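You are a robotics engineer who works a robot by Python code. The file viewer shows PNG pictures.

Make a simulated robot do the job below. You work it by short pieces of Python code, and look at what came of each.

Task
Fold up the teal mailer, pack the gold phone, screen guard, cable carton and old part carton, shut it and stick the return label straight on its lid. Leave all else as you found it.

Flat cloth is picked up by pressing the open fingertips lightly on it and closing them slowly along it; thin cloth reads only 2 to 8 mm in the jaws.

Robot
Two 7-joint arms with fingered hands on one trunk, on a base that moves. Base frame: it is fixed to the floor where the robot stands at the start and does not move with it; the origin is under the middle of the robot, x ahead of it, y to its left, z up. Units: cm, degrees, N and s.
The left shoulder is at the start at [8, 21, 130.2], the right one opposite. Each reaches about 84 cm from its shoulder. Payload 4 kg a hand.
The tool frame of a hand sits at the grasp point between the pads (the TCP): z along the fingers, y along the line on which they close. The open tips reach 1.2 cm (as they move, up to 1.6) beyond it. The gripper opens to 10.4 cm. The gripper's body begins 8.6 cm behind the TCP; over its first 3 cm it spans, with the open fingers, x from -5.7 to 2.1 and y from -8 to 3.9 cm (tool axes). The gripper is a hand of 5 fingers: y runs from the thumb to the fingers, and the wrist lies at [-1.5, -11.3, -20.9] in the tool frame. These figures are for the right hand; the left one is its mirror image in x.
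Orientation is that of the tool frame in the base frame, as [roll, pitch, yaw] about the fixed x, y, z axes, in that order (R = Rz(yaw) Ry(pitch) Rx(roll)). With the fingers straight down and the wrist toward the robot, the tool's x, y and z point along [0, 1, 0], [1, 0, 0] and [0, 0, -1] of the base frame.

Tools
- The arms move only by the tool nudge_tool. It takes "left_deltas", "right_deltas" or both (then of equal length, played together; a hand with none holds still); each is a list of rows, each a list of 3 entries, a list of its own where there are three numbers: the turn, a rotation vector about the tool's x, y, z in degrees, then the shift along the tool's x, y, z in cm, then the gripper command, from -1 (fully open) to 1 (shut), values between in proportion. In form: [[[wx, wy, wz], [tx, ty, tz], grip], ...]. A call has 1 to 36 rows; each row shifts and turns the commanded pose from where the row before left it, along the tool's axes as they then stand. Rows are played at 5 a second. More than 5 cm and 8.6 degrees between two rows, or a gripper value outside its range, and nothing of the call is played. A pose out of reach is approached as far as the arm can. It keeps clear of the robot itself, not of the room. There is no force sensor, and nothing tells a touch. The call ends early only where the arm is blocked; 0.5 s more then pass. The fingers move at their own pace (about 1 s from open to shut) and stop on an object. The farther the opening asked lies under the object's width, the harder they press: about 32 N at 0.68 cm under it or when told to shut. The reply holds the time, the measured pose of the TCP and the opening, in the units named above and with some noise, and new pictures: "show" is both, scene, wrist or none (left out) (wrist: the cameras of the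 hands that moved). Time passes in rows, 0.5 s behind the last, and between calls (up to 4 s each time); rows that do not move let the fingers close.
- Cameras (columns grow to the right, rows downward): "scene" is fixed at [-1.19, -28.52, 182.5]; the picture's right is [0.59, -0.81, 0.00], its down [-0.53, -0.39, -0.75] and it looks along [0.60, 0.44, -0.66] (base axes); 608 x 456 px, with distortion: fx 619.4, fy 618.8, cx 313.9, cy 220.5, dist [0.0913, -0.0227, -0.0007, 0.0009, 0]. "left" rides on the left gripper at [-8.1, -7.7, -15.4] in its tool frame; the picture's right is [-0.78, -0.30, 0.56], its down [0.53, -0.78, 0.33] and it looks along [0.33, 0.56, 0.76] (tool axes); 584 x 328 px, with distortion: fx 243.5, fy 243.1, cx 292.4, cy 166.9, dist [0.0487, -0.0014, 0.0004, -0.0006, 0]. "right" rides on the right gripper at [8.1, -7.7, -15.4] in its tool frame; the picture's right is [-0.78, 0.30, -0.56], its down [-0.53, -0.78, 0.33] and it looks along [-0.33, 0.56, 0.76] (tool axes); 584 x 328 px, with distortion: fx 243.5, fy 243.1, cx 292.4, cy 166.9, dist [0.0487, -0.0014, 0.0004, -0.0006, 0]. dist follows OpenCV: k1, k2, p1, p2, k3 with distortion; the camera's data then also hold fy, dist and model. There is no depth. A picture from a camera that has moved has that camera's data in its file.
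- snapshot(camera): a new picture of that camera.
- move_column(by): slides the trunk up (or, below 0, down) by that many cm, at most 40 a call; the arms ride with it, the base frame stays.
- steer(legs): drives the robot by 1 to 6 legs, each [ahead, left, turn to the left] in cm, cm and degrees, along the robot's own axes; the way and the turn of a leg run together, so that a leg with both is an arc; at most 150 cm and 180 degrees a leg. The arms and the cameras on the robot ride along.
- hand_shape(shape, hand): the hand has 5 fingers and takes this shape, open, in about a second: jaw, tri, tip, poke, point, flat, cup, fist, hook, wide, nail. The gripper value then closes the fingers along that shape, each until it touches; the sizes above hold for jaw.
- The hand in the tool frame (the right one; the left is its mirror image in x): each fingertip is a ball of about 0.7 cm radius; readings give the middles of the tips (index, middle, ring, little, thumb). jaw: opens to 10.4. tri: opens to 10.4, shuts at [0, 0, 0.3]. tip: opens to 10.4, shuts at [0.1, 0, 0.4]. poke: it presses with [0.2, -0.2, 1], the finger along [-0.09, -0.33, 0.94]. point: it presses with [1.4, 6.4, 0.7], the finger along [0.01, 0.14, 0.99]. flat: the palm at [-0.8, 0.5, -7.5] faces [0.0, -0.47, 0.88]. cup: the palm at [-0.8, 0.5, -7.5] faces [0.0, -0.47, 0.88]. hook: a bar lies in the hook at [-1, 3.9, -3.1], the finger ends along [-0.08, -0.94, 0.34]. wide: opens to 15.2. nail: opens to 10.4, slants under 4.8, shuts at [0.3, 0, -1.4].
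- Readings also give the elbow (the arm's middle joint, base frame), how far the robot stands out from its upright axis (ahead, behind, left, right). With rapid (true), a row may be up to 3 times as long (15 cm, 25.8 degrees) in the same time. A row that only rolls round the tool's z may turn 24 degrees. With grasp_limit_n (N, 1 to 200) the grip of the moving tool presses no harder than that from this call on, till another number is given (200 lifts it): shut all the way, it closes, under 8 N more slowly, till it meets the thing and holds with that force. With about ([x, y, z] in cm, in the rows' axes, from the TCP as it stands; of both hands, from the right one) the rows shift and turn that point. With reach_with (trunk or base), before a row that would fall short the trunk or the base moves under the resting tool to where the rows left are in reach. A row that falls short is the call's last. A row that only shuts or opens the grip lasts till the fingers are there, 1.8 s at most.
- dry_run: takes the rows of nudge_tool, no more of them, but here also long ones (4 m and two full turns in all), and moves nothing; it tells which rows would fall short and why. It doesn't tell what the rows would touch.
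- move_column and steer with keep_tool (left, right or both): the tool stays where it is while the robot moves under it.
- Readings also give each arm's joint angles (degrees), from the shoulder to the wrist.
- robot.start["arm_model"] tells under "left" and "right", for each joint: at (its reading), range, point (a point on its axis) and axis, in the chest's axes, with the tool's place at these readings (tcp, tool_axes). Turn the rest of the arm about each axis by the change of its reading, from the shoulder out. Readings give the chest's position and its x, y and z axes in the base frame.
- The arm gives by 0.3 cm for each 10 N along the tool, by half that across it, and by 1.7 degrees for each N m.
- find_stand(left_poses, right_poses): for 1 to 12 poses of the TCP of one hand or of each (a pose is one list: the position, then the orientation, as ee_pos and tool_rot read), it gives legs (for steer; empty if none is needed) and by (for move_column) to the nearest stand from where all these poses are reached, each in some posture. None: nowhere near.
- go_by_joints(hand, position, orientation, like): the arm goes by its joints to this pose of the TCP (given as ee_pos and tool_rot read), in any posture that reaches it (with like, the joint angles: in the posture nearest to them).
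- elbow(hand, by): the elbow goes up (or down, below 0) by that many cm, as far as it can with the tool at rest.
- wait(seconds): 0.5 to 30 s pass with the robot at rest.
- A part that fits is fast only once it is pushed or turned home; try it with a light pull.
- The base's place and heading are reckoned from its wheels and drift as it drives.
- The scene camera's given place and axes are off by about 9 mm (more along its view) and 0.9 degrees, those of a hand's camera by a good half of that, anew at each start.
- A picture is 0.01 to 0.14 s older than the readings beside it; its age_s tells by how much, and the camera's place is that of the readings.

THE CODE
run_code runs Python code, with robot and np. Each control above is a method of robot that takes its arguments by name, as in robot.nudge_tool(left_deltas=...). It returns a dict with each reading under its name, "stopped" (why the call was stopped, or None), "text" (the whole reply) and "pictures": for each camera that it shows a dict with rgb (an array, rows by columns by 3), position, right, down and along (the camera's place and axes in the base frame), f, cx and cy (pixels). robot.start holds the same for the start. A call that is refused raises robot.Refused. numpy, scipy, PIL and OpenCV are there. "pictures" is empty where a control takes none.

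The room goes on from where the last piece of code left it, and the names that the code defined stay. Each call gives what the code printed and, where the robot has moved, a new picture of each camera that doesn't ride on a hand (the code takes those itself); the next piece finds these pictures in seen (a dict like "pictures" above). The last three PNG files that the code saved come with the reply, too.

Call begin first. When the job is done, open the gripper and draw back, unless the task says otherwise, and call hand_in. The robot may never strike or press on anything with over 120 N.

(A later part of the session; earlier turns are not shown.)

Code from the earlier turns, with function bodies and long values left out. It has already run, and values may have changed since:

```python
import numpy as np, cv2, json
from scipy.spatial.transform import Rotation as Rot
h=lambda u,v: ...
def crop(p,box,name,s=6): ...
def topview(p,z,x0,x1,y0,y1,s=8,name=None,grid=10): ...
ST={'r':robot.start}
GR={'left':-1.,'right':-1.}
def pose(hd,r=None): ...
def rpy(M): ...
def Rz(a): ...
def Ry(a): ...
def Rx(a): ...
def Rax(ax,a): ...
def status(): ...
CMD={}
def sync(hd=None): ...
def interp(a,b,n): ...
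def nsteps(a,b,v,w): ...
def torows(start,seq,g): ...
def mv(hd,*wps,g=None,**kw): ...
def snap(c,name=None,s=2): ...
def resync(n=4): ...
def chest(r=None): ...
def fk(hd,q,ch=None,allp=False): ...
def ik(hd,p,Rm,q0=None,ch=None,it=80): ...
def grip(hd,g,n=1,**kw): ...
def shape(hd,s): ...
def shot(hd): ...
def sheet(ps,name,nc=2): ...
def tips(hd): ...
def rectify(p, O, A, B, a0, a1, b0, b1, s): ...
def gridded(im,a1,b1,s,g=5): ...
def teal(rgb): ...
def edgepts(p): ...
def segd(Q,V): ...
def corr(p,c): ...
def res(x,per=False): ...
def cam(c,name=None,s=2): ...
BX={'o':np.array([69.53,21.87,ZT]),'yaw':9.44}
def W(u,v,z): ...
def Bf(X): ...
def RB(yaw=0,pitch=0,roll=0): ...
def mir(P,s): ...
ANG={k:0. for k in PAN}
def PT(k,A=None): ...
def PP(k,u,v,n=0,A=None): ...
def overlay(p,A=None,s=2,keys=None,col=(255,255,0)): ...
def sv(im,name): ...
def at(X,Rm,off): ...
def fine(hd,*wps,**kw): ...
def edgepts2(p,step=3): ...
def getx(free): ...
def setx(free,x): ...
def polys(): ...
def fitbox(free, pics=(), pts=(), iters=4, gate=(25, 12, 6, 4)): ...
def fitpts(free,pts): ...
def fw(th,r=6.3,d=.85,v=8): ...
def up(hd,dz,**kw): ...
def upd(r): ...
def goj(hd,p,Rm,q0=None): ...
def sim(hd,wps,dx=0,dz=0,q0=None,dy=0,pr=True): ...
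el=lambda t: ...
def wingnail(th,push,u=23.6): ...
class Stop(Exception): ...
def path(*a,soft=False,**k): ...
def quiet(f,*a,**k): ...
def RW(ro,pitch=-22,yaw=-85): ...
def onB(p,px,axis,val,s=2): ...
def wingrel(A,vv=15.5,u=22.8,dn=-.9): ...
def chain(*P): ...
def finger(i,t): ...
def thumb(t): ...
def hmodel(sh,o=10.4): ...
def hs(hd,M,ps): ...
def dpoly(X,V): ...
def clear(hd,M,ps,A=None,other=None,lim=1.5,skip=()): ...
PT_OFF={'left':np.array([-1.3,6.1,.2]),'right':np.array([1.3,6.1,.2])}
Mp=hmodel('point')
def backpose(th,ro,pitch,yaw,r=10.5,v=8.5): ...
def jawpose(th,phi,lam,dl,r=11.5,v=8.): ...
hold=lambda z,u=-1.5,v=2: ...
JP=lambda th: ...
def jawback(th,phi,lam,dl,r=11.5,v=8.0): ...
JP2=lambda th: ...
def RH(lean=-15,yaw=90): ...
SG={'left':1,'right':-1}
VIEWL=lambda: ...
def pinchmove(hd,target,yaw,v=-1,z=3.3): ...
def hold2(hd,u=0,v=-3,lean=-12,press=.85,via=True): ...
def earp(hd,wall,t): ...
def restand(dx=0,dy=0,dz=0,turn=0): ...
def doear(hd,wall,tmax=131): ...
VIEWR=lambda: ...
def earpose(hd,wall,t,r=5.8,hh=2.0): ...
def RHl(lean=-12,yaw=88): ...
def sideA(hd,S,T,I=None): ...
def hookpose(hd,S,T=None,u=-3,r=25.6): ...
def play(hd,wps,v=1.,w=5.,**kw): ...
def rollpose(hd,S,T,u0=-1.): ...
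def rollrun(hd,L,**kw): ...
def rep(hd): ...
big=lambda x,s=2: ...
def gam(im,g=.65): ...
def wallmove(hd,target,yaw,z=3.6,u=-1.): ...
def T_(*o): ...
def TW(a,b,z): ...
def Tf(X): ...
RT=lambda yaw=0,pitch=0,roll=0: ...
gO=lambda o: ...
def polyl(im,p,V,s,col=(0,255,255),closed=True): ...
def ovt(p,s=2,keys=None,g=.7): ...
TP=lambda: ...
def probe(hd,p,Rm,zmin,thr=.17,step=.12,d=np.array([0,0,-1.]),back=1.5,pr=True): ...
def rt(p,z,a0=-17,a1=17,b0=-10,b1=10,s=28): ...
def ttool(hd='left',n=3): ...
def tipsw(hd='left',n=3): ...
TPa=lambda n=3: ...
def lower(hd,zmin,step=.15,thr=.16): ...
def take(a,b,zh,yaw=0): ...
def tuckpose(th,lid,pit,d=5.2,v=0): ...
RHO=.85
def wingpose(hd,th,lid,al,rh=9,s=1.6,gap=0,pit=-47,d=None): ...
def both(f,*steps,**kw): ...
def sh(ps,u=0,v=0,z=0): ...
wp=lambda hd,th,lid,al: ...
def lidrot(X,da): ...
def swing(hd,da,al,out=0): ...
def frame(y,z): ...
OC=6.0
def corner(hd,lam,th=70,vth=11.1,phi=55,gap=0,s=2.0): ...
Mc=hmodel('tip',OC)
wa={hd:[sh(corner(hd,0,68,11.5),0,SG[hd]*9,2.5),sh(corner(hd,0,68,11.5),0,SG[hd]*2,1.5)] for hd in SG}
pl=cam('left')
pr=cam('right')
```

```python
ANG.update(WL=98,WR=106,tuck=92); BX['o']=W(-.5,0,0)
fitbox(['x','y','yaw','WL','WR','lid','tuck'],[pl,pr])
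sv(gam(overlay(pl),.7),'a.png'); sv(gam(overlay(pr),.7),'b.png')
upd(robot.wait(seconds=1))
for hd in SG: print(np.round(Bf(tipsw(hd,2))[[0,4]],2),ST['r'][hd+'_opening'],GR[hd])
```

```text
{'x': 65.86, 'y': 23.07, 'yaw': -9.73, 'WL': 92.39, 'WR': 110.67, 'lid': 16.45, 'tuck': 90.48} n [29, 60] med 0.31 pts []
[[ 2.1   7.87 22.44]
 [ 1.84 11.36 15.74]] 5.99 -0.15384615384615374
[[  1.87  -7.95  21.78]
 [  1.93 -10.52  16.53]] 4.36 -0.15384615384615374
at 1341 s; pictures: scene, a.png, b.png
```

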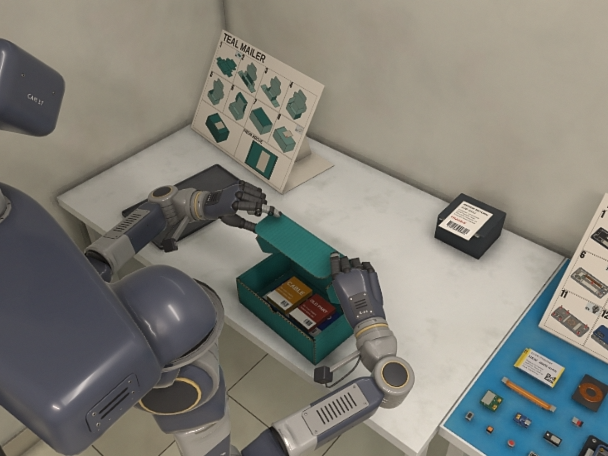

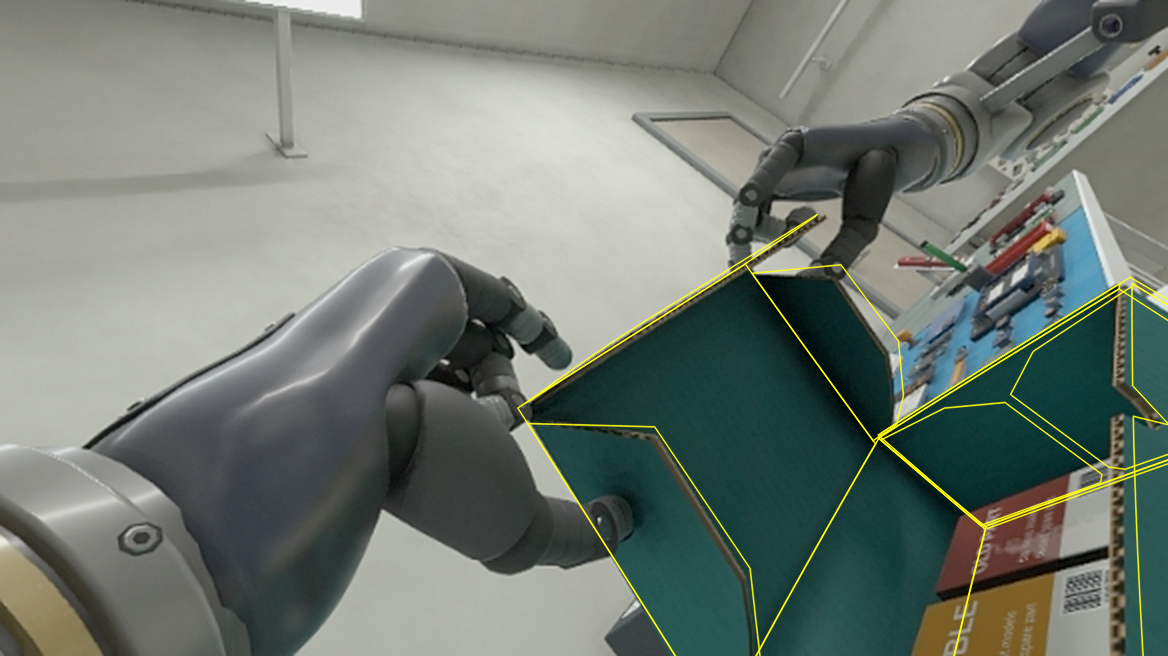

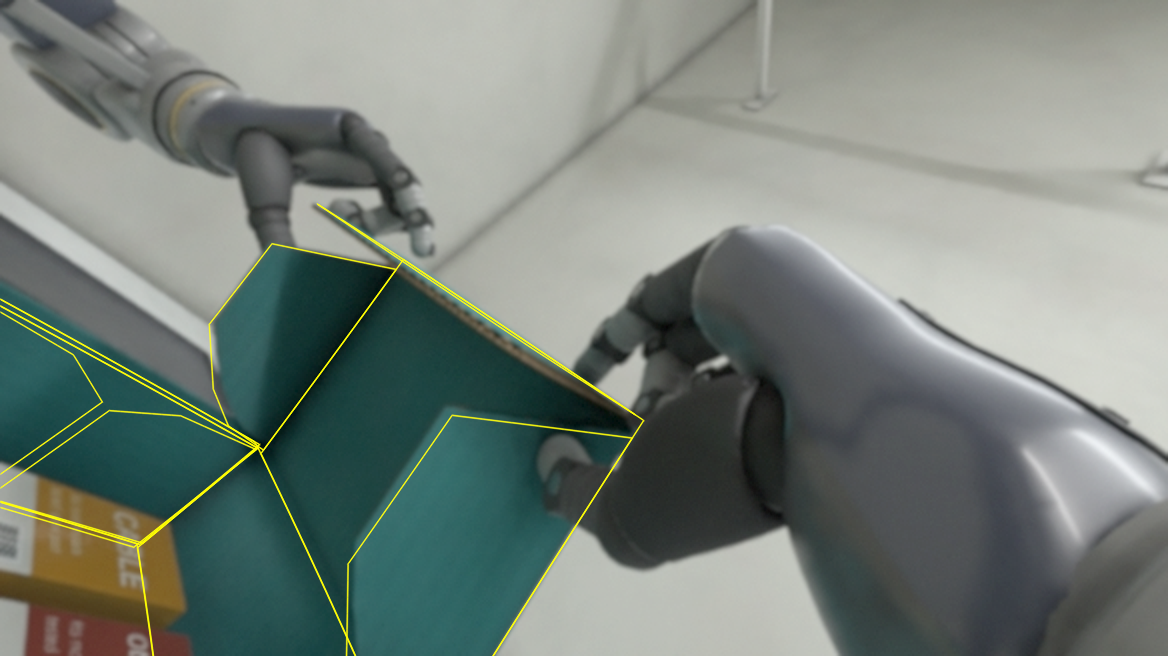

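```python
BX['o']=W(.4,0,0); resync(2)
IO={hd:np.array([0,3.7,.35]) for hd in SG}
T0={hd:CMD[hd][0]+CMD[hd][1]@IO[hd] for hd in SG}; R0={hd:CMD[hd][1] for hd in SG}; LID0=ANG['lid']
def swing(hd,da,dv=0): return sh(at(lidrot(T0[hd],da),R0[hd],IO[hd]),0,dv)
both(swing,(1,-.3),(6,-.35),(12,-.35),v=.35); upd(robot.wait(seconds=.5))
ANG['lid']=LID0+12
pl=cam('left'); pr=cam('right')
sv(gam(overlay(pl),.7),'a.png'); sv(gam(big(pl),.6),'b.png');sv(gam(big(pr),.6),'c.png')
for hd in SG: print(np.round(Bf(tipsw(hd,2))[[0,4]],2),ST['r'][hd+'_opening'])
```

```text
left at [66.2  32.57 97.66] err [-0.14 -0.13 -0.16] ang 0.1 open 5.87
right at [62.9 13.6 97.7] err [-0.05  0.05  0.06] ang 0.3 open 4.41
[[-1.42  7.4  20.8 ]
 [-1.67 10.81 14.16]] 5.97
[[ -1.54  -8.25  20.3 ]
 [ -1.42 -10.95  15.01]] 4.41
at 1348 s; pictures: scene, a.png, b.png, c.png
```

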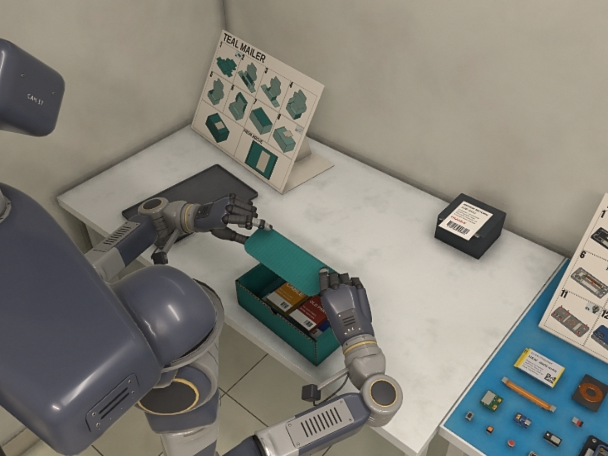

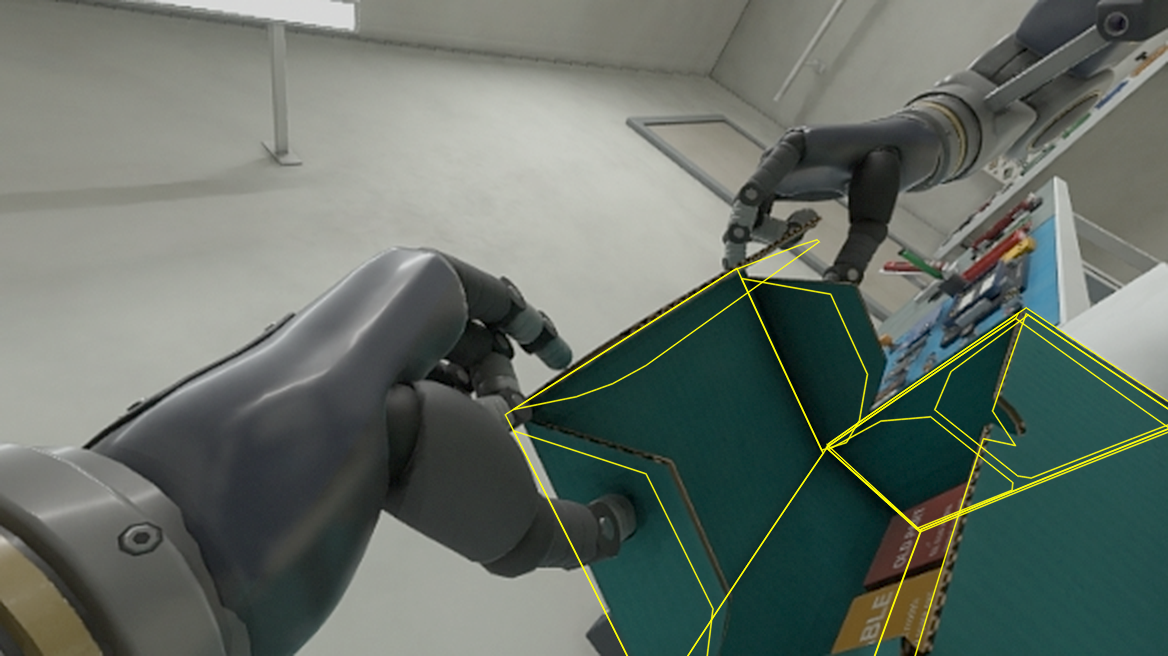

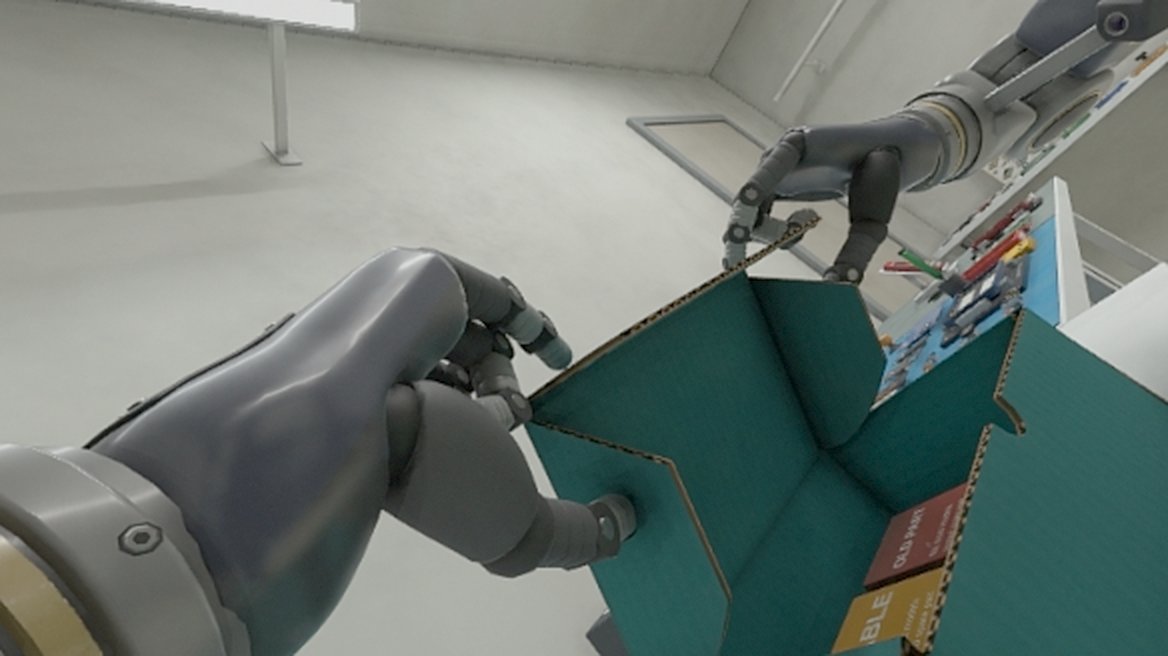

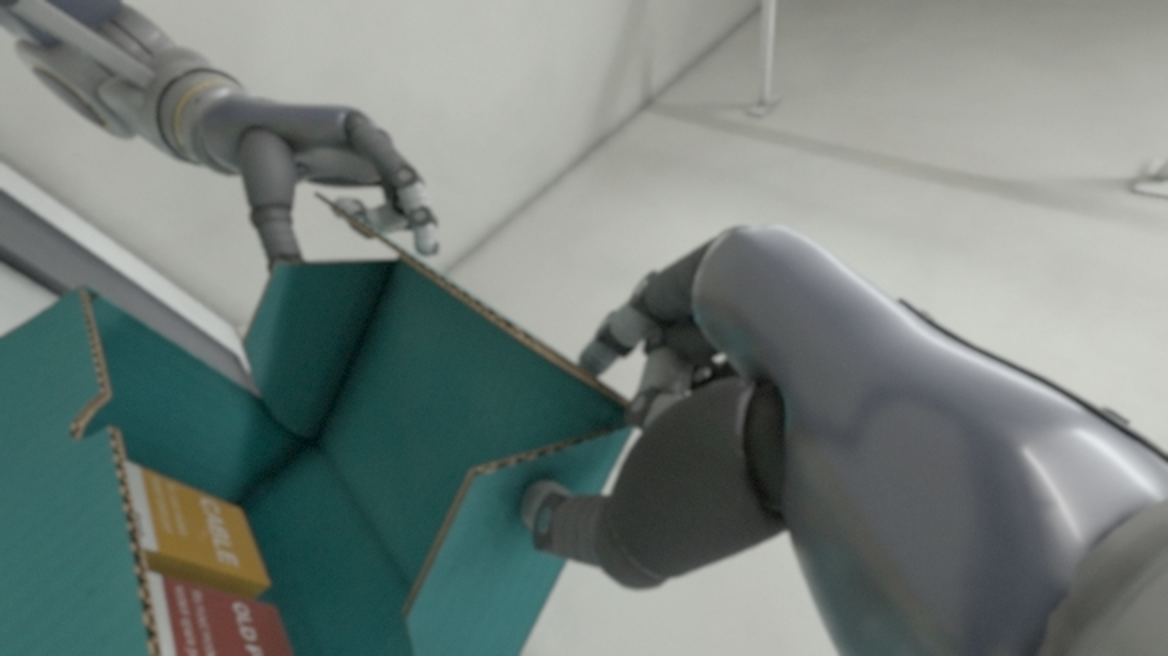

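```python
def swing2(hd,da,ro,dv=-.35):
    Rm=Rot.from_rotvec(Rz(BX['yaw'])[:,0]*np.radians(SG[hd]*ro)).as_matrix()@R0[hd]
    return sh(at(lidrot(T0[hd],da),Rm,IO[hd]),0,dv)
for hd in SG:
    for da,ro in ((22,0),(30,12),(38,22),(44,28)):
        ps=swing2(hd,da,ro); print(da,np.round(Bf(ps[0]+ps[1]@[0,-3.8,.3]),1),clear(hd,Mc,ps,{'lid':LID0+da,'tuck':80,'WL':90,'WR':90},lim=1.5))
st=((22,0),(30,12),(38,22),(44,28))
print(both(swing2,*st,dry=True))
both(swing2,*st,v=.4,w=3); upd(robot.wait(seconds=.5))
ANG.update(lid=LID0+44,tuck=80,WL=90,WR=90)
pl=cam('left'); pr=cam('right')
sv(gam(overlay(pl),.7),'a.png'); sv(gam(big(pl),.6),'b.png');sv(gam(big(pr),.6),'c.png')
```

```text
22 [-3.6 11.1 12.6] {'lid': (0.9, (0, 4, 0)), 'tuck': (0.3, (0, 4, 0)), 'WL': (-0.2, (0, -4, 0))}
30 [-5.1 12.4 11.8] {'lid': (0.9, (0, 4, 0)), 'tuck': (0.3, (0, 4, 0)), 'WL': (1.1, (0, -4, 0))}
38 [-6.4 13.3 10.9] {'lid': (0.9, (0, 4, 0)), 'tuck': (0.3, (0, 4, 0))}
44 [-7.2 13.8 10.1] {'lid': (0.9, (0, 4, 0)), 'tuck': (0.3, (0, 4, 0))}
22 [ -3.6 -11.4  12.4] {'lid': (0.9, (0, 4, 0)), 'tuck': (0.1, (0, 4, 0)), 'WR': (0.1, (0, -4, 0))}
30 [ -5.1 -12.7  11.6] {'lid': (0.9, (0, 4, 0)), 'tuck': (0.1, (0, 4, 0)), 'WR': (1.4, (0, -4, 0))}
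38 [ -6.4 -13.6  10.7] {'lid': (0.9, (0, 4, 0)), 'tuck': (0.2, (0, 4, 0))}
44 [ -7.2 -14.1   9.8] {'lid': (0.9, (0, 4, 0)), 'tuck': (0.2, (0, 4, 0))}
every row is in reach
left fingertips at the last pose, as now bent (base frame): [[60.4, 31.7, 94.2], [59.3, 38.0, 95.7], [60.3, 39.0, 96.8], [61.0, 39.7, 97.8], [61.2, 37.7, 89.9]]
right fingertips at the last pose, as now bent (base frame): [[57.9, 15.9, 93.8], [54.6, 10.7, 95.7], [55.3, 9.5, 96.7], [55.8, 8.6, 97.7], [57.1, 11.0, 90.4]]
left at [60.69 34.86 92.46] err [-0.16 -0.06 -0.04] ang 0.1 open 5.93
right at [57.21 13.16 92.29] err [ 0.07 -0.11  0.  ] ang 0.5 open 5.99
at 1353 s; pictures: scene, a.png, b.png, c.png
```

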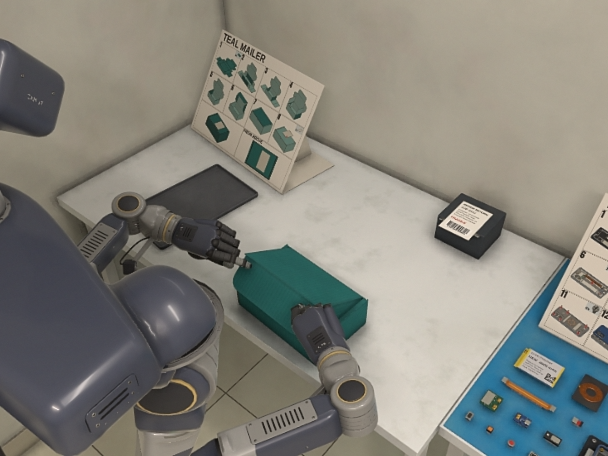

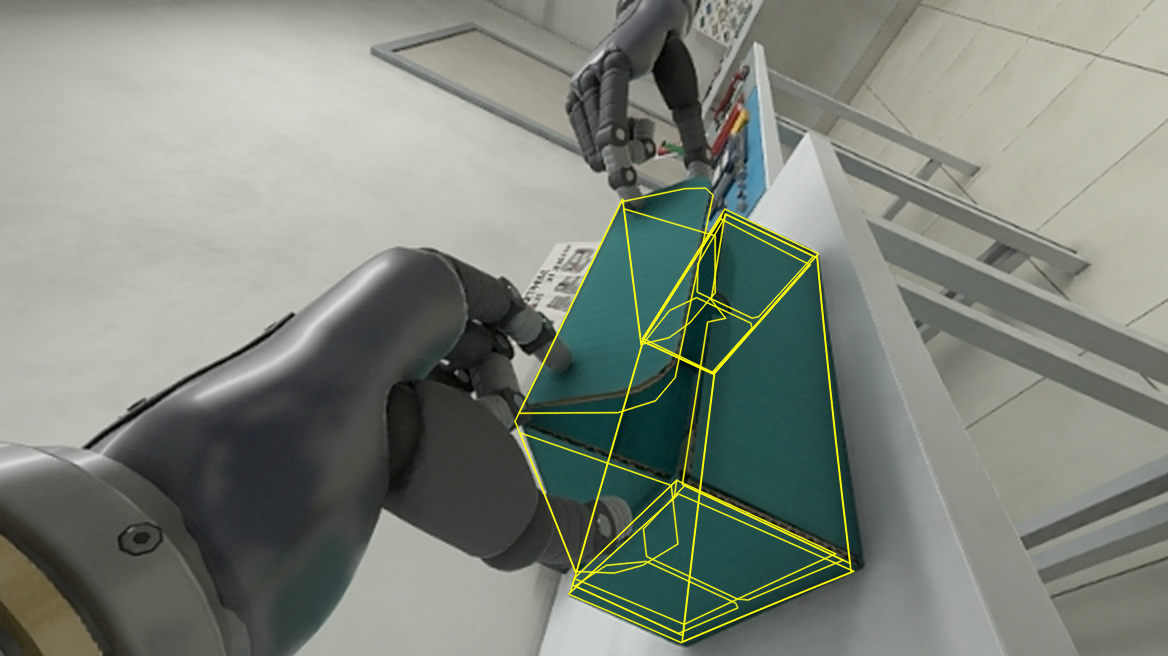

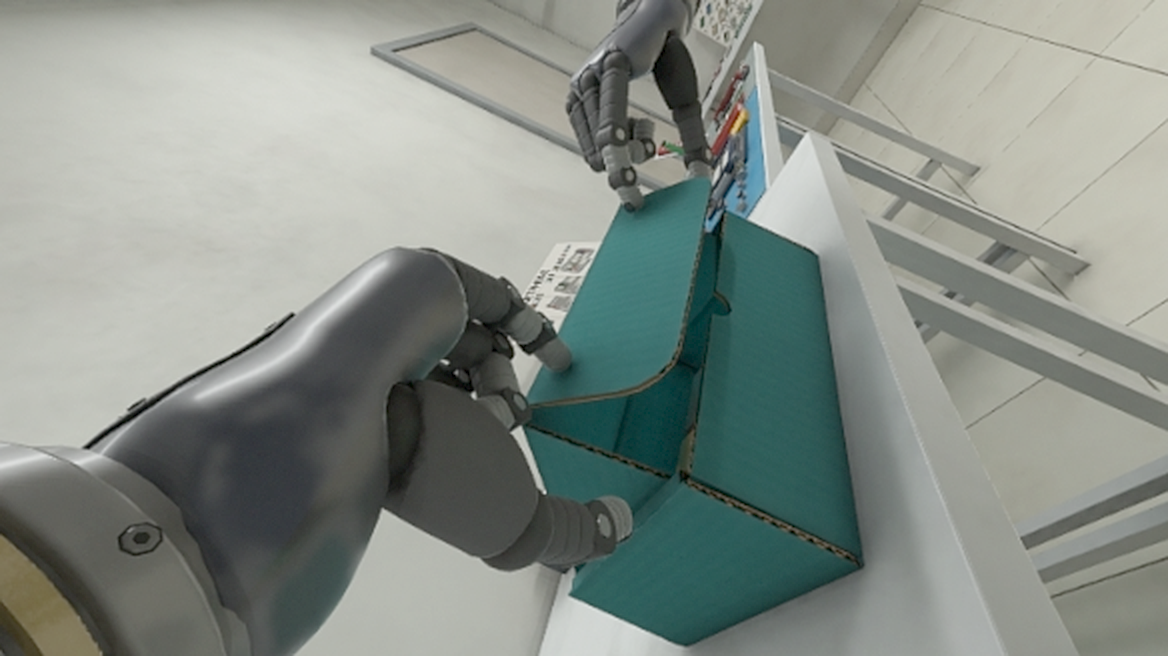

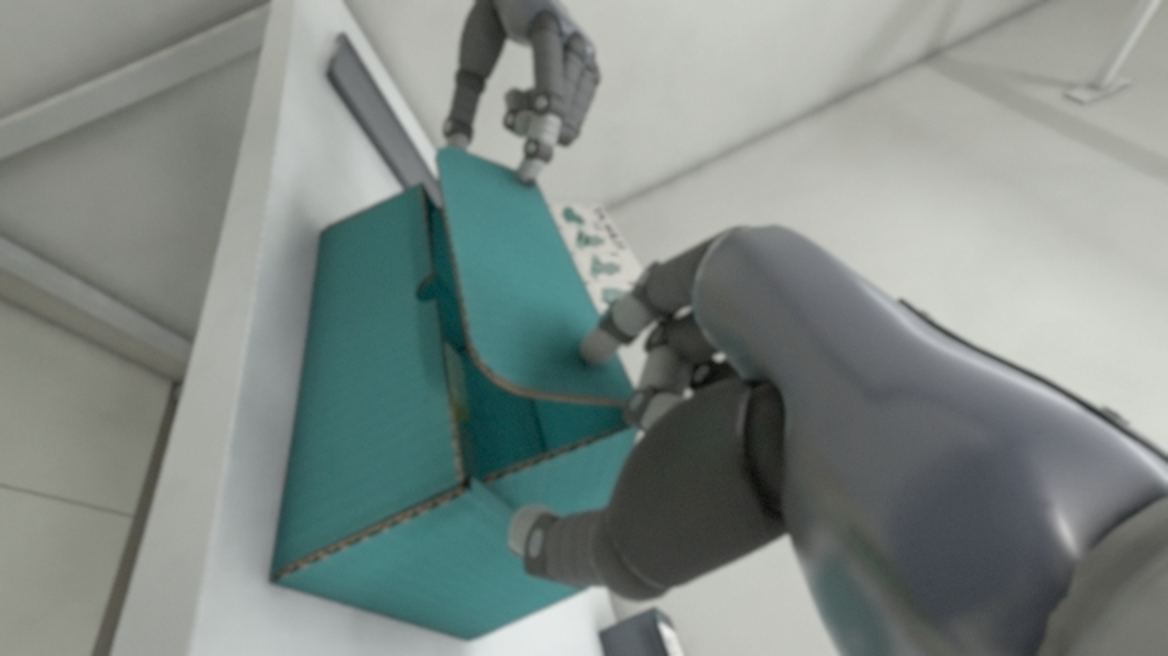

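```python
both(swing2,(36,28),(26,28),(20,28),v=.5,w=3); upd(robot.wait(seconds=1))
pl=cam('left'); pr=cam('right')
ANG.update(lid=45,tuck=68)
sv(gam(overlay(pl),.7),'a.png');sv(gam(overlay(pr),.7),'c.png')
```

```text
left at [64.78 34.14 97.61] err [-0.02 -0.1  -0.16] ang 0.2 open 6.2
right at [61.15 12.39 97.54] err [ 0.14 -0.21 -0.04] ang 0.4 open 6.04
at 1358 s; pictures: scene, a.png, c.png
```

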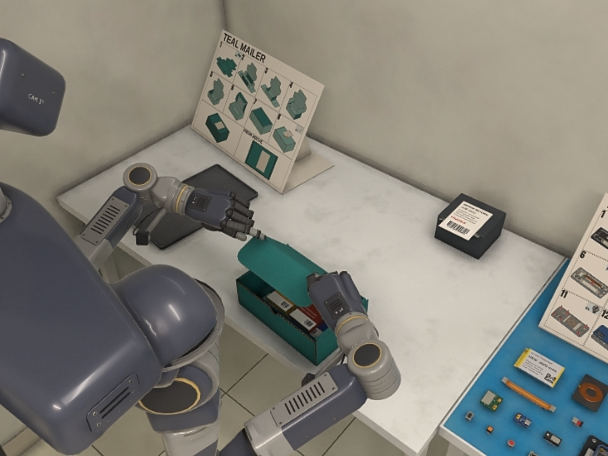

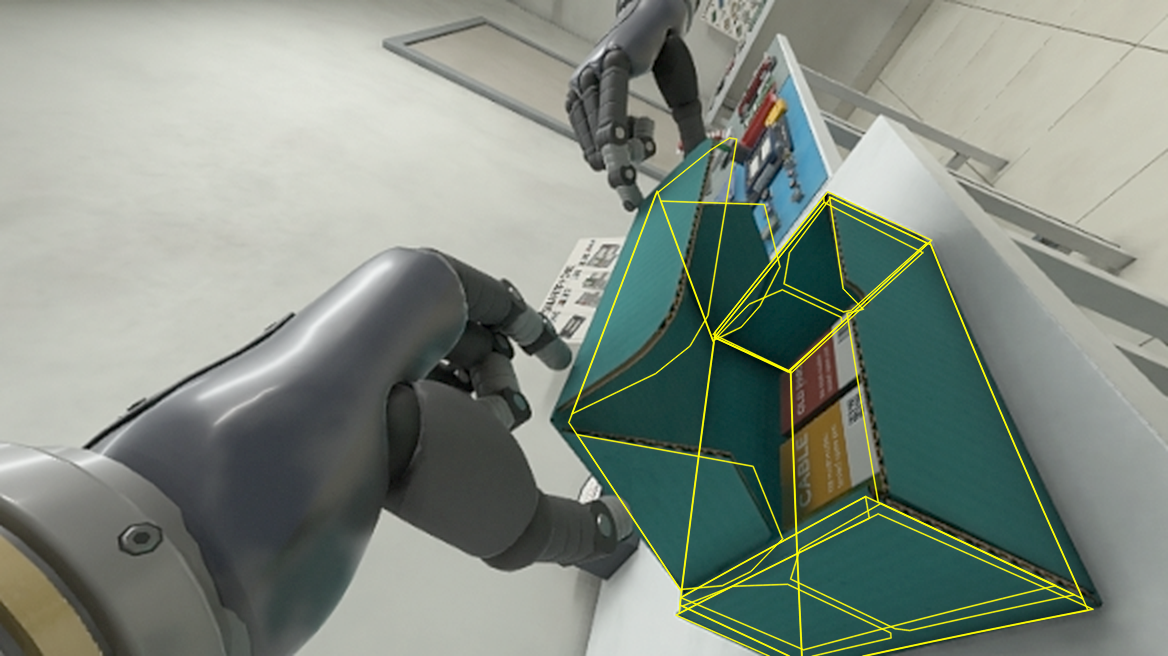

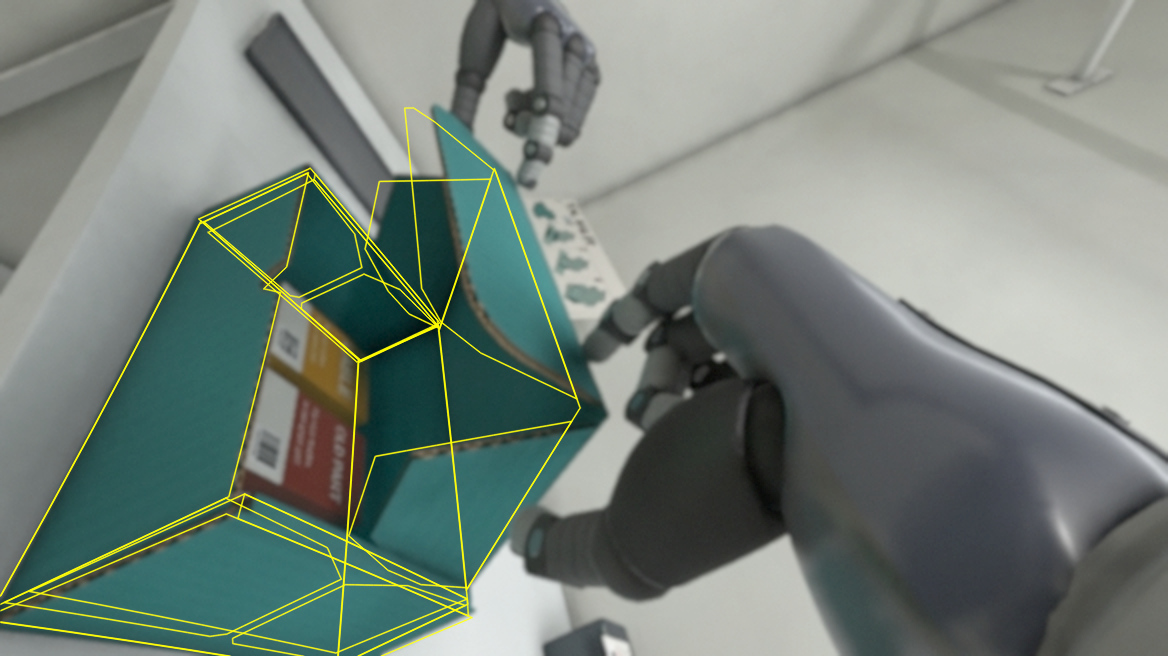

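```python
path(L=[sh(CMD['left'],0,0,1.5),sh(CMD['left'],0,1,3)],R=[sh(CMD['right'],0,0,1.5),sh(CMD['right'],0,-1,3)],v=.5)
path(L=[(W(0,27,22),RB(-62,-18))],R=[(W(0,-27,22),RB(62,-18))],v=2.5); resync(2)
pl=cam('left'); pr=cam('right')
ANG.update(lid=36,tuck=66,WL=88,WR=88)
fitbox(['x','y','yaw','lid','tuck','B'],[pl,pr])
sv(gam(overlay(pl),.7),'a.png');sv(gam(overlay(pr),.7),'c.png'); sv(gam(big(pl,4),.6)[200:1000,1000:2100],'b.png')
```

```text
left at [ 64.95  35.19 100.54] err [-0.02 -0.04 -0.23] ang 0.2 open 6.2
right at [ 60.95  11.51 100.54] err [ 0.11 -0.11 -0.04] ang 0.4 open 6.04
left at [ 70.67  49.69 101.84] err [-0.15  0.07 -0.21] ang 0.3 open 6.2
right at [ 61.85  -3.55 101.62] err [ 0.16  0.06 -0.43] ang 0.5 open 6.04
{'x': 66.08, 'y': 22.79, 'yaw': -8.95, 'lid': 43.06, 'tuck': 72.36, 'B': 89.27} n [84, 108] med 0.36 pts []
at 1364 s; pictures: scene, a.png, c.png, b.png
```

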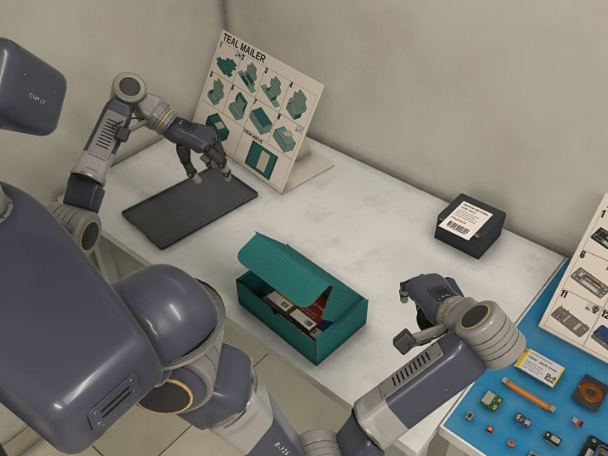

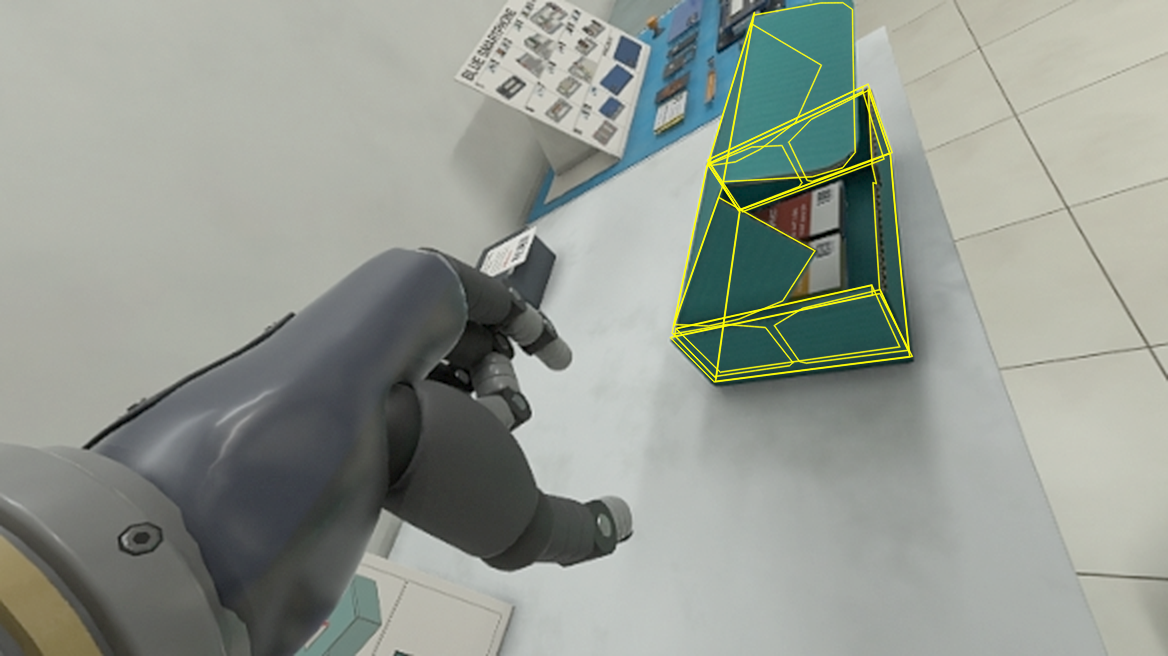

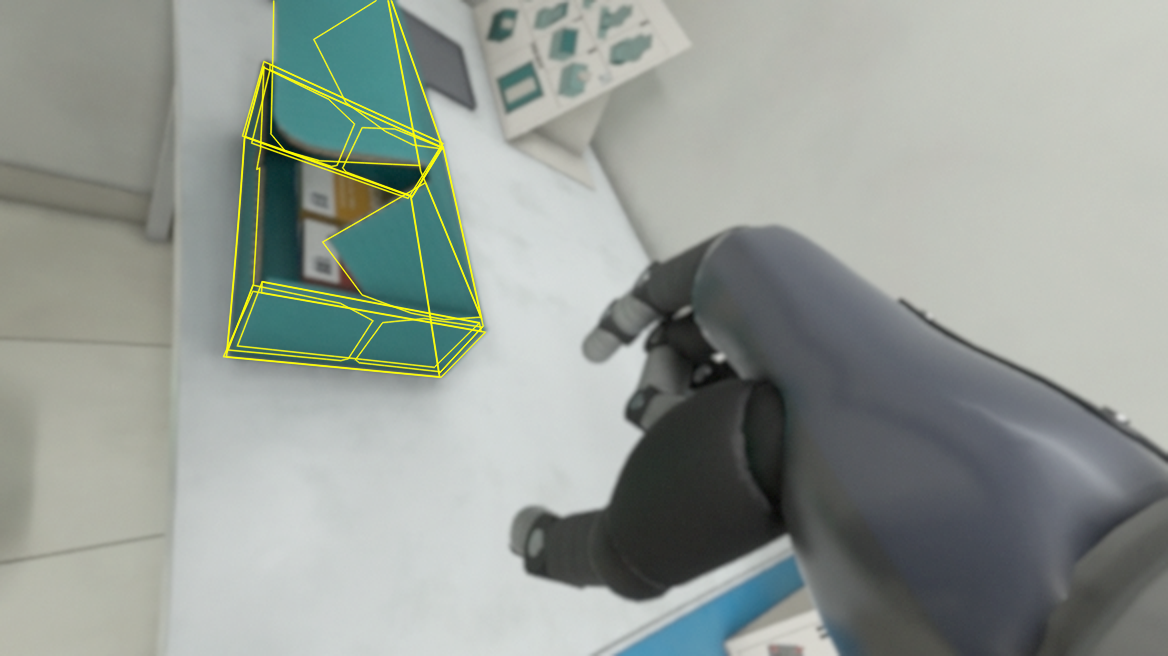

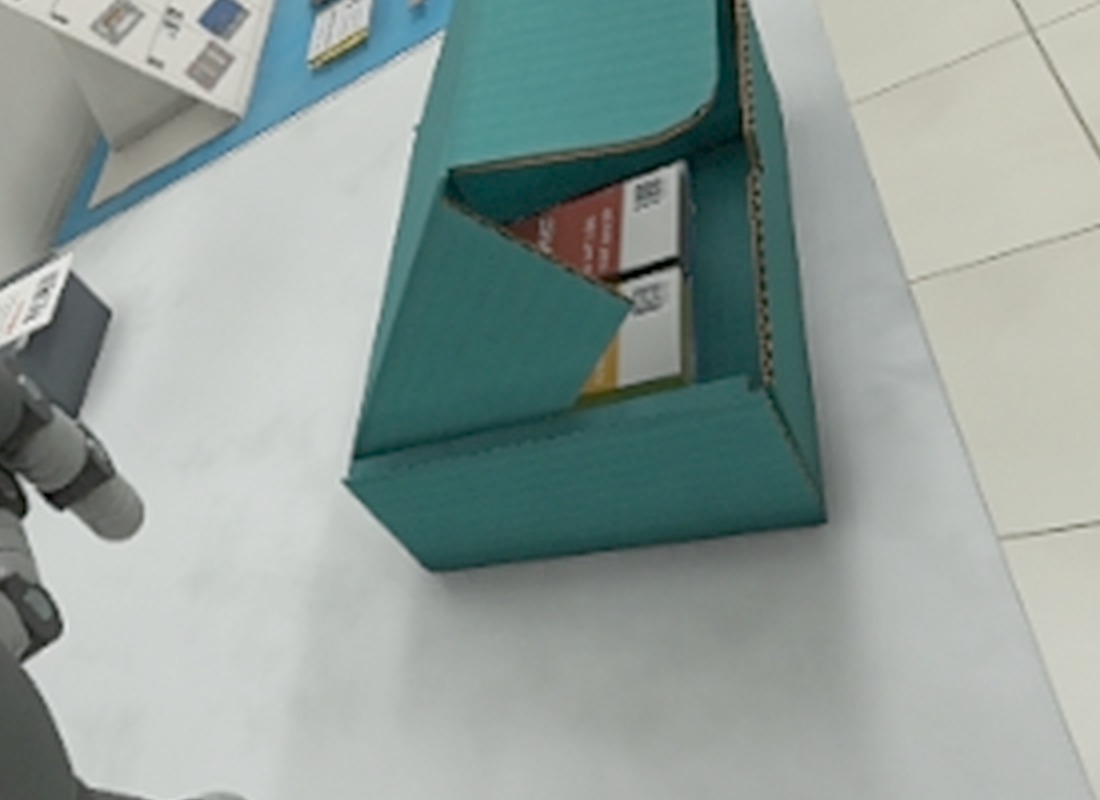

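```python
shape('left','point'); shape('right','point')
RA=RB(-90,-12,0); RA=Rot.from_rotvec(Rz(BX['yaw'])[:,1]*np.radians(8)).as_matrix()@RA
RBb=RB(40,-25)
LA=lambda eps:180-eps-ANG['B']-0
def Apose(eps,r=5.5,gap=0):
    return at(PP('lid',14.75+r,0,-(RHO+gap),{**ANG,'lid':LA(eps)}),RA,PT_OFF['left'])
def Bpose(eps,th,s=4.3,gap=0):
    return at(PP('tuck',29.4+s,0,-(RHO+gap),{**ANG,'lid':LA(eps),'tuck':th}),RBb,PT_OFF['right'])
print(LA(47.7),ANG['lid'],np.round(RA,2))
for eps,th,s in ((48,70,4.3),(36,70,4.3),(36,90,4.3),(36,105,4.3),(27,105,4.3),(20,102,3.6)):
    A={'lid':LA(eps),'tuck':th}; a=Apose(eps); b=Bpose(eps,th,s)
    print(eps,th,'tip',np.round(Bf(PP('tuck',36.1,0,0,{**ANG,**A})),1),np.round(Bf(b[0]+b[1]@PT_OFF['right']),1),clear('left',Mp,a,A,other=(Mp,b),lim=2),clear('right',Mp,b,A,lim=2))
Ms=Mp[np.linalg.norm(Mp[:,:3]-[1.3,6.1,.2],axis=1)>2.5]
print(clear('left',Ms,Apose(48),{'lid':LA(48)},lim=3),clear('right',Ms,Bpose(20,102,3.6),{'lid':LA(20),'tuck':102},lim=3),clear('right',Ms,Bpose(36,70),{'lid':LA(36),'tuck':70},lim=3))
sim('left',[Apose(48),Apose(20)],dx=-1,dy=.7); sim('right',[Bpose(36,70),Bpose(20,102,3.6)],dx=-1,dy=.7)
```

```text
43.02987374294722 43.05589078021588 [[ 0.98 -0.12 -0.17]
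 [-0.15 -0.97 -0.18]
 [-0.14  0.21 -0.97]]
48 70 tip [-8.6 -0.  15.9] [-6.7 -0.  17.6] {'lid': (-0.1, (-1, 6, 0))} {'tuck': (-0.1, (1, 6, 0))}
36 70 tip [-10.   -0.   12.4] [-8.4  0.  14.5] {'lid': (-0.1, (-1, 6, 0))} {'tuck': (-0.1, (1, 6, 0))}
36 90 tip [-8.3  0.  10.7] [-7.6 -0.  13.2] {'lid': (-0.1, (-1, 6, 0))} {'tuck': (-0.1, (1, 6, 0))}
36 105 tip [-6.8 -0.   9.9] [-6.7  0.  12.5] {'lid': (-0.1, (-1, 6, 0))} {'tuck': (-0.0, (1, 6, 0))}
27 105 tip [-7.  -0.   7.6] [-7.3  0.  10.2] {'lid': (-0.1, (-1, 6, 0))} {'F': (1.8, (1, 6, 0)), 'tuck': (-0.0, (1, 6, 0))}
20 102 tip [-7.3 -0.   5.9] [-7.7  0.   9.1] {'lid': (-0.1, (-1, 6, 0))} {'F': (0.9, (1, 6, 0)), 'lid': (1.5, (-4, 2, -5)), 'tuck': (-0.0, (1, 6, 0))}
{'lid': (0.9, (-2, 1, -3)), 'WL': (3.0, (-1, -1, -5))} {'F': (2.8, (-1, 3, -3)), 'lid': (1.5, (-4, 2, -5)), 'tuck': (1.1, (-3, 3, -4)), 'WR': (3.0, (-4, 2, -6))} {'tuck': (2.1, (-3, 3, -4))}
[ -9.  74.  -8.   3.  57. -86. -94.] 0.1 [ 50.  48. 114.]
[ -8.  65.  -9.  17.  57. -88. -90.] 0.0 [ 48.  48. 110.]
[ -8. -21.   7. 124.  38. -49. -39.] 0.0 [ 9.  8. 98.]
[ -9. -21.   8. 114.  44. -41. -48.] 0.0 [ 9.  8. 98.]
at 1367 s; pictures: scene
```

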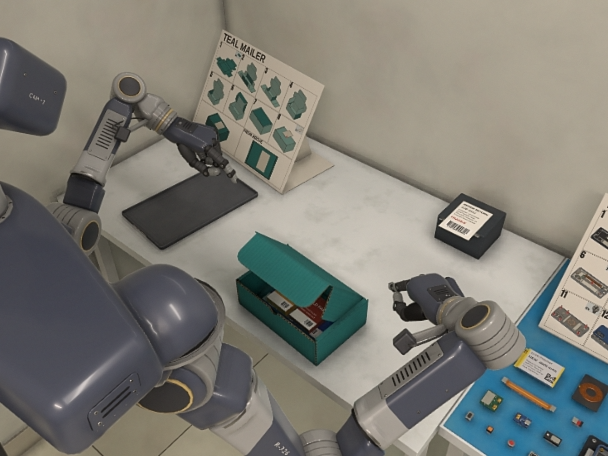

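```python
for ya,pa,ti,r in ((-80,-6,4,6),(-75,-5,3,6),(-85,-8,3,6.5)):
    RA=Rot.from_rotvec(Rz(BX['yaw'])[:,1]*np.radians(ti)).as_matrix()@RB(ya,pa,0)
    print(ya,pa,ti,[clear('left',Ms,Apose(e,r),{'lid':LA(e)},lim=3) for e in (48,38)]); sim('left',[Apose(48,r),Apose(20,r)],dx=-1,dy=.7)
for yb,pb_ in ((50,-25),(55,-20)):
    RBb=RB(yb,pb_)
    print(yb,clear('right',Ms,Bpose(20,102,3.6),{'lid':LA(20),'tuck':102},lim=3),clear('right',Ms,Bpose(36,70),{'lid':LA(36),'tuck':70},lim=3)); sim('right',[Bpose(36,70),Bpose(20,102,3.6)],dx=-1,dy=.7)
```

```text
-80 -6 4 [{'lid': (0.6, (-2, 1, -3)), 'WL': (2.8, (-1, -1, -5))}, {'lid': (1.0, (-2, 1, -3))}]
[ -7.  56. -10.  42.  50. -88. -72.] 0.0 [ 45.  49. 106.]
[ -6.  51. -11.  48.  49. -88. -71.] 0.0 [ 43.  49. 104.]
-75 -5 3 [{'lid': (0.3, (-2, 1, -3)), 'WL': (2.6, (-1, -1, -5))}, {'lid': (0.8, (-2, 1, -3))}]
[ -7.  52. -10.  50.  47. -87. -65.] 0.0 [ 44.  49. 104.]
[ -6.  47. -11.  55.  46. -87. -65.] 0.0 [ 42.  50. 102.]
-85 -8 3 [{'lid': (0.8, (-2, 1, -3)), 'WL': (2.9, (-1, -1, -5))}, {'lid': (1.1, (-2, 1, -3))}]
[ -7.  58. -10.  37.  53. -89. -78.] 0.0 [ 46.  49. 107.]
[ -6.  52. -11.  43.  52. -89. -78.] 0.0 [ 44.  50. 104.]
50 {'F': (2.3, (-1, 2, -3)), 'lid': (0.2, (-4, 2, -6)), 'tuck': (-0.1, (-4, 2, -5)), 'WR': (1.8, (-4, 2, -6))} {'lid': (2.9, (-4, 2, -5)), 'tuck': (1.5, (-3, 3, -4))}
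[ -0. -13.  10. 119.  51. -64. -54.] 0.0 [13. 10. 96.]
[ -1. -14.   9. 109.  55. -57. -63.] 0.0 [12. 10. 96.]
55 {'F': (2.4, (-1, 1, -3)), 'lid': (-0.7, (-4, 2, -5)), 'tuck': (-0.9, (-4, 2, -5)), 'WR': (1.6, (-4, 1, -5))} {'lid': (2.3, (-4, 2, -5)), 'tuck': (1.5, (-3, 3, -4))}
[  4.  -6.   7. 118.  47. -77. -53.] 0.0 [17. 10. 95.]
[  4.  -8.   7. 109.  50. -69. -61.] 0.0 [15. 10. 96.]
at 1367 s; pictures: none, as the robot has not moved
```

```python
RA=Rot.from_rotvec(Rz(BX['yaw'])[:,1]*np.radians(3)).as_matrix()@RB(-85,-8,0); RBb=RB(38,-28); rA=6.0
wl=[sh(Apose(48,rA),3,12,9),sh(Apose(48,rA),3,0,4),Apose(48,rA,gap=1)]
wr=[sh(Bpose(48,70),-3,-14,4),sh(Bpose(48,70),-3,-4,2.5),Bpose(48,70,gap=2)]
print(path(L=wl+[Apose(36,rA),Apose(20,rA)],R=wr+[Bpose(36,105),Bpose(20,102,3.6)],dry=True))
path(L=wl,R=wr,v=2); resync(2)
mv('left',Apose(48,rA,gap=.2),Apose(42,rA),Apose(36,rA),v=.3)
mv('right',Bpose(36,70,gap=1),v=.6); resync(2); status()
ANG['lid']=LA(36)
pl=cam('left'); pr=cam('right')
sv(gam(overlay(pl),.7),'a.png');sv(gam(overlay(pr),.7),'c.png')
```

```text
every row is in reach
left fingertips at the last pose, as now bent (base frame): [[68.1, 22.3, 90.7], [71.1, 29.8, 95.4], [72.7, 30.0, 95.8], [74.0, 30.1, 96.1], [68.0, 25.9, 93.0]]
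right fingertips at the last pose, as now bent (base frame): [[58.3, 23.9, 89.4], [51.9, 17.5, 91.1], [52.2, 16.1, 91.2], [52.7, 14.8, 91.4], [54.7, 22.4, 90.5]]
left at [72.7  27.89 92.66] err [ 0.19 -0.23  0.19] ang 0.5 open 9.58
right at [54.46 19.91 96.91] err [-0.13 -0.21  0.26] ang 0.3 open 0.0
left at [70.82 28.57 91.16] err [0.   0.18 0.17] ang 0.5 open 0.03
right at [52.95 20.38 92.66] err [-0.07  0.02  0.19] ang 0.4 open 0.0
left [70.77, 28.57, 91.17] [172.4, 2.6, -3.8] point open 9.6 q [-3.2, 53.2, -15.3, 45.4, 56.3, -89.2, -76.5] elb [43.12, 49.81, 105.58]
right [52.94, 20.35, 92.67] [152.2, -0.2, 119.2] point open 0.0 q [74.3, -47.7, -40.4, 126.6, 36.8, -72.3, -85.4] elb [12.65, 30.53, 105.99]
base [12.26, 29.37, 0.1] chest [15.0, 29.59, 125.13] t 1378.6
at 1379 s; pictures: scene, a.png, c.png
```

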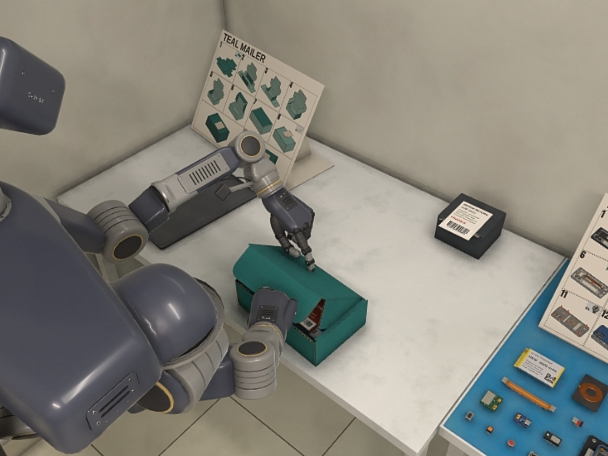

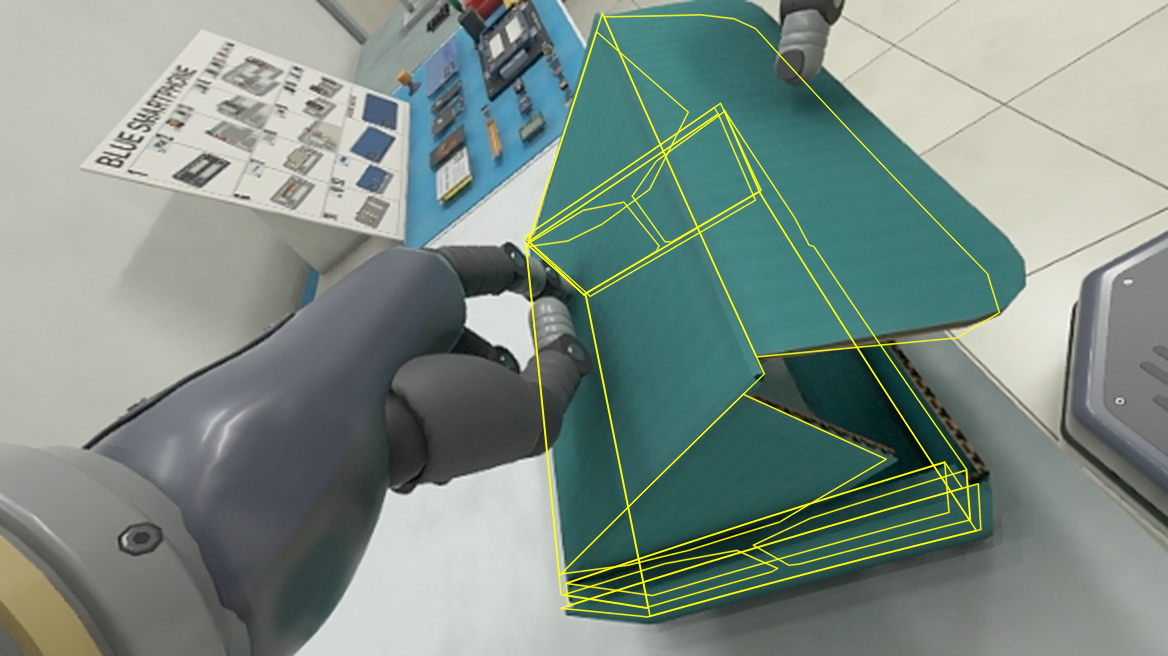

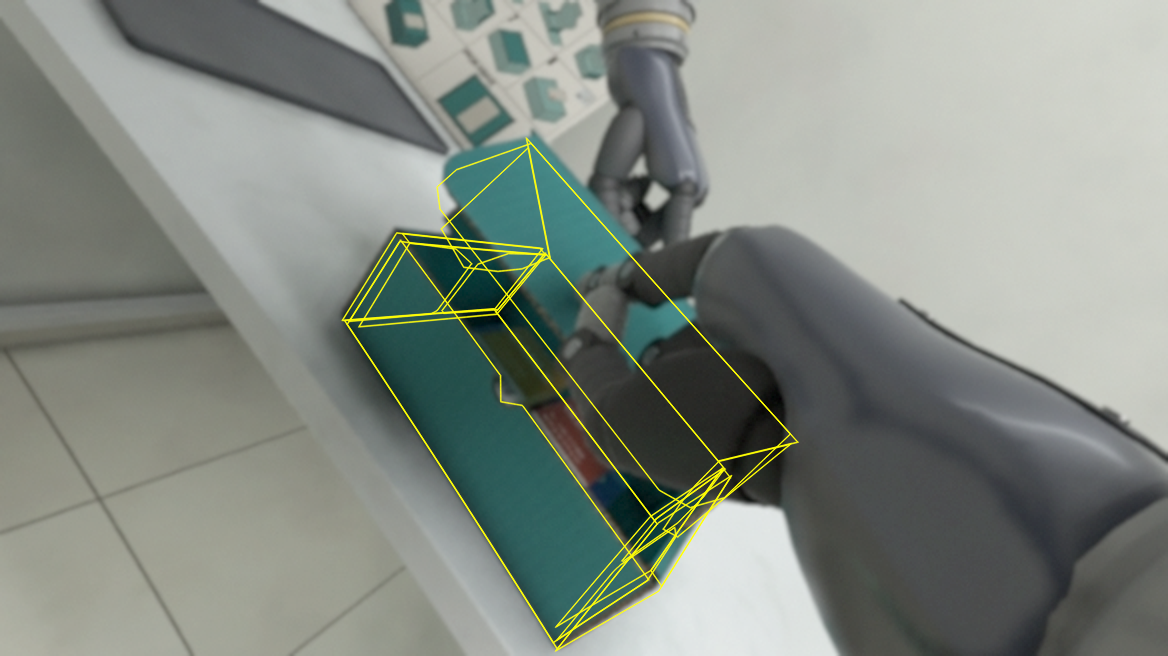

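```python
mv('right',sh(Bpose(36,70,gap=1),-1,0,1),v=1)
r=upd(robot.elbow(hand='right',by=-10)); print(r['text'][:300]); resync(2); status()
```

```text
right at [52.06 20.72 93.32] err [ 0.03  0.2  -0.15] ang 0.2 open 0.0
STOPPED: [('right hand out of reach, approached as far as the arm can', 'row 1')]
clock: 1380.3
left_ee_pos: [70.77, 28.6, 91.15]
left_tool_rot: [172.3, 2.7, -3.8]
left_opening: 9.61
left_shape: point
left_fingertips: [[-1.42, 6.27, -0.08], [0.82, -0.7, -5.85], [2.36, -0.93, -6.37], [3.69, -0.96, -6.65], [-1.78, 3.05, -2.81]]
left_joint angles: [-3.2, 53.1, -15.3, 45.3, 56.3, -89
left [70.81, 28.48, 91.05] [172.3, 2.5, -3.7] point open 0.0 q [-3.2, 53.2, -15.3, 45.3, 56.3, -89.1, -76.6] elb [43.1, 49.45, 105.49]
right [52.07, 20.72, 93.33] [151.8, 0.0, 118.9] point open 0.0 q [73.5, -50.6, -38.4, 128.7, 37.6, -72.7, -87.7] elb [12.37, 31.27, 107.27]
base [12.26, 29.37, 0.1] chest [14.97, 29.52, 125.03] t 1381.3
at 1381 s; pictures: scene
```

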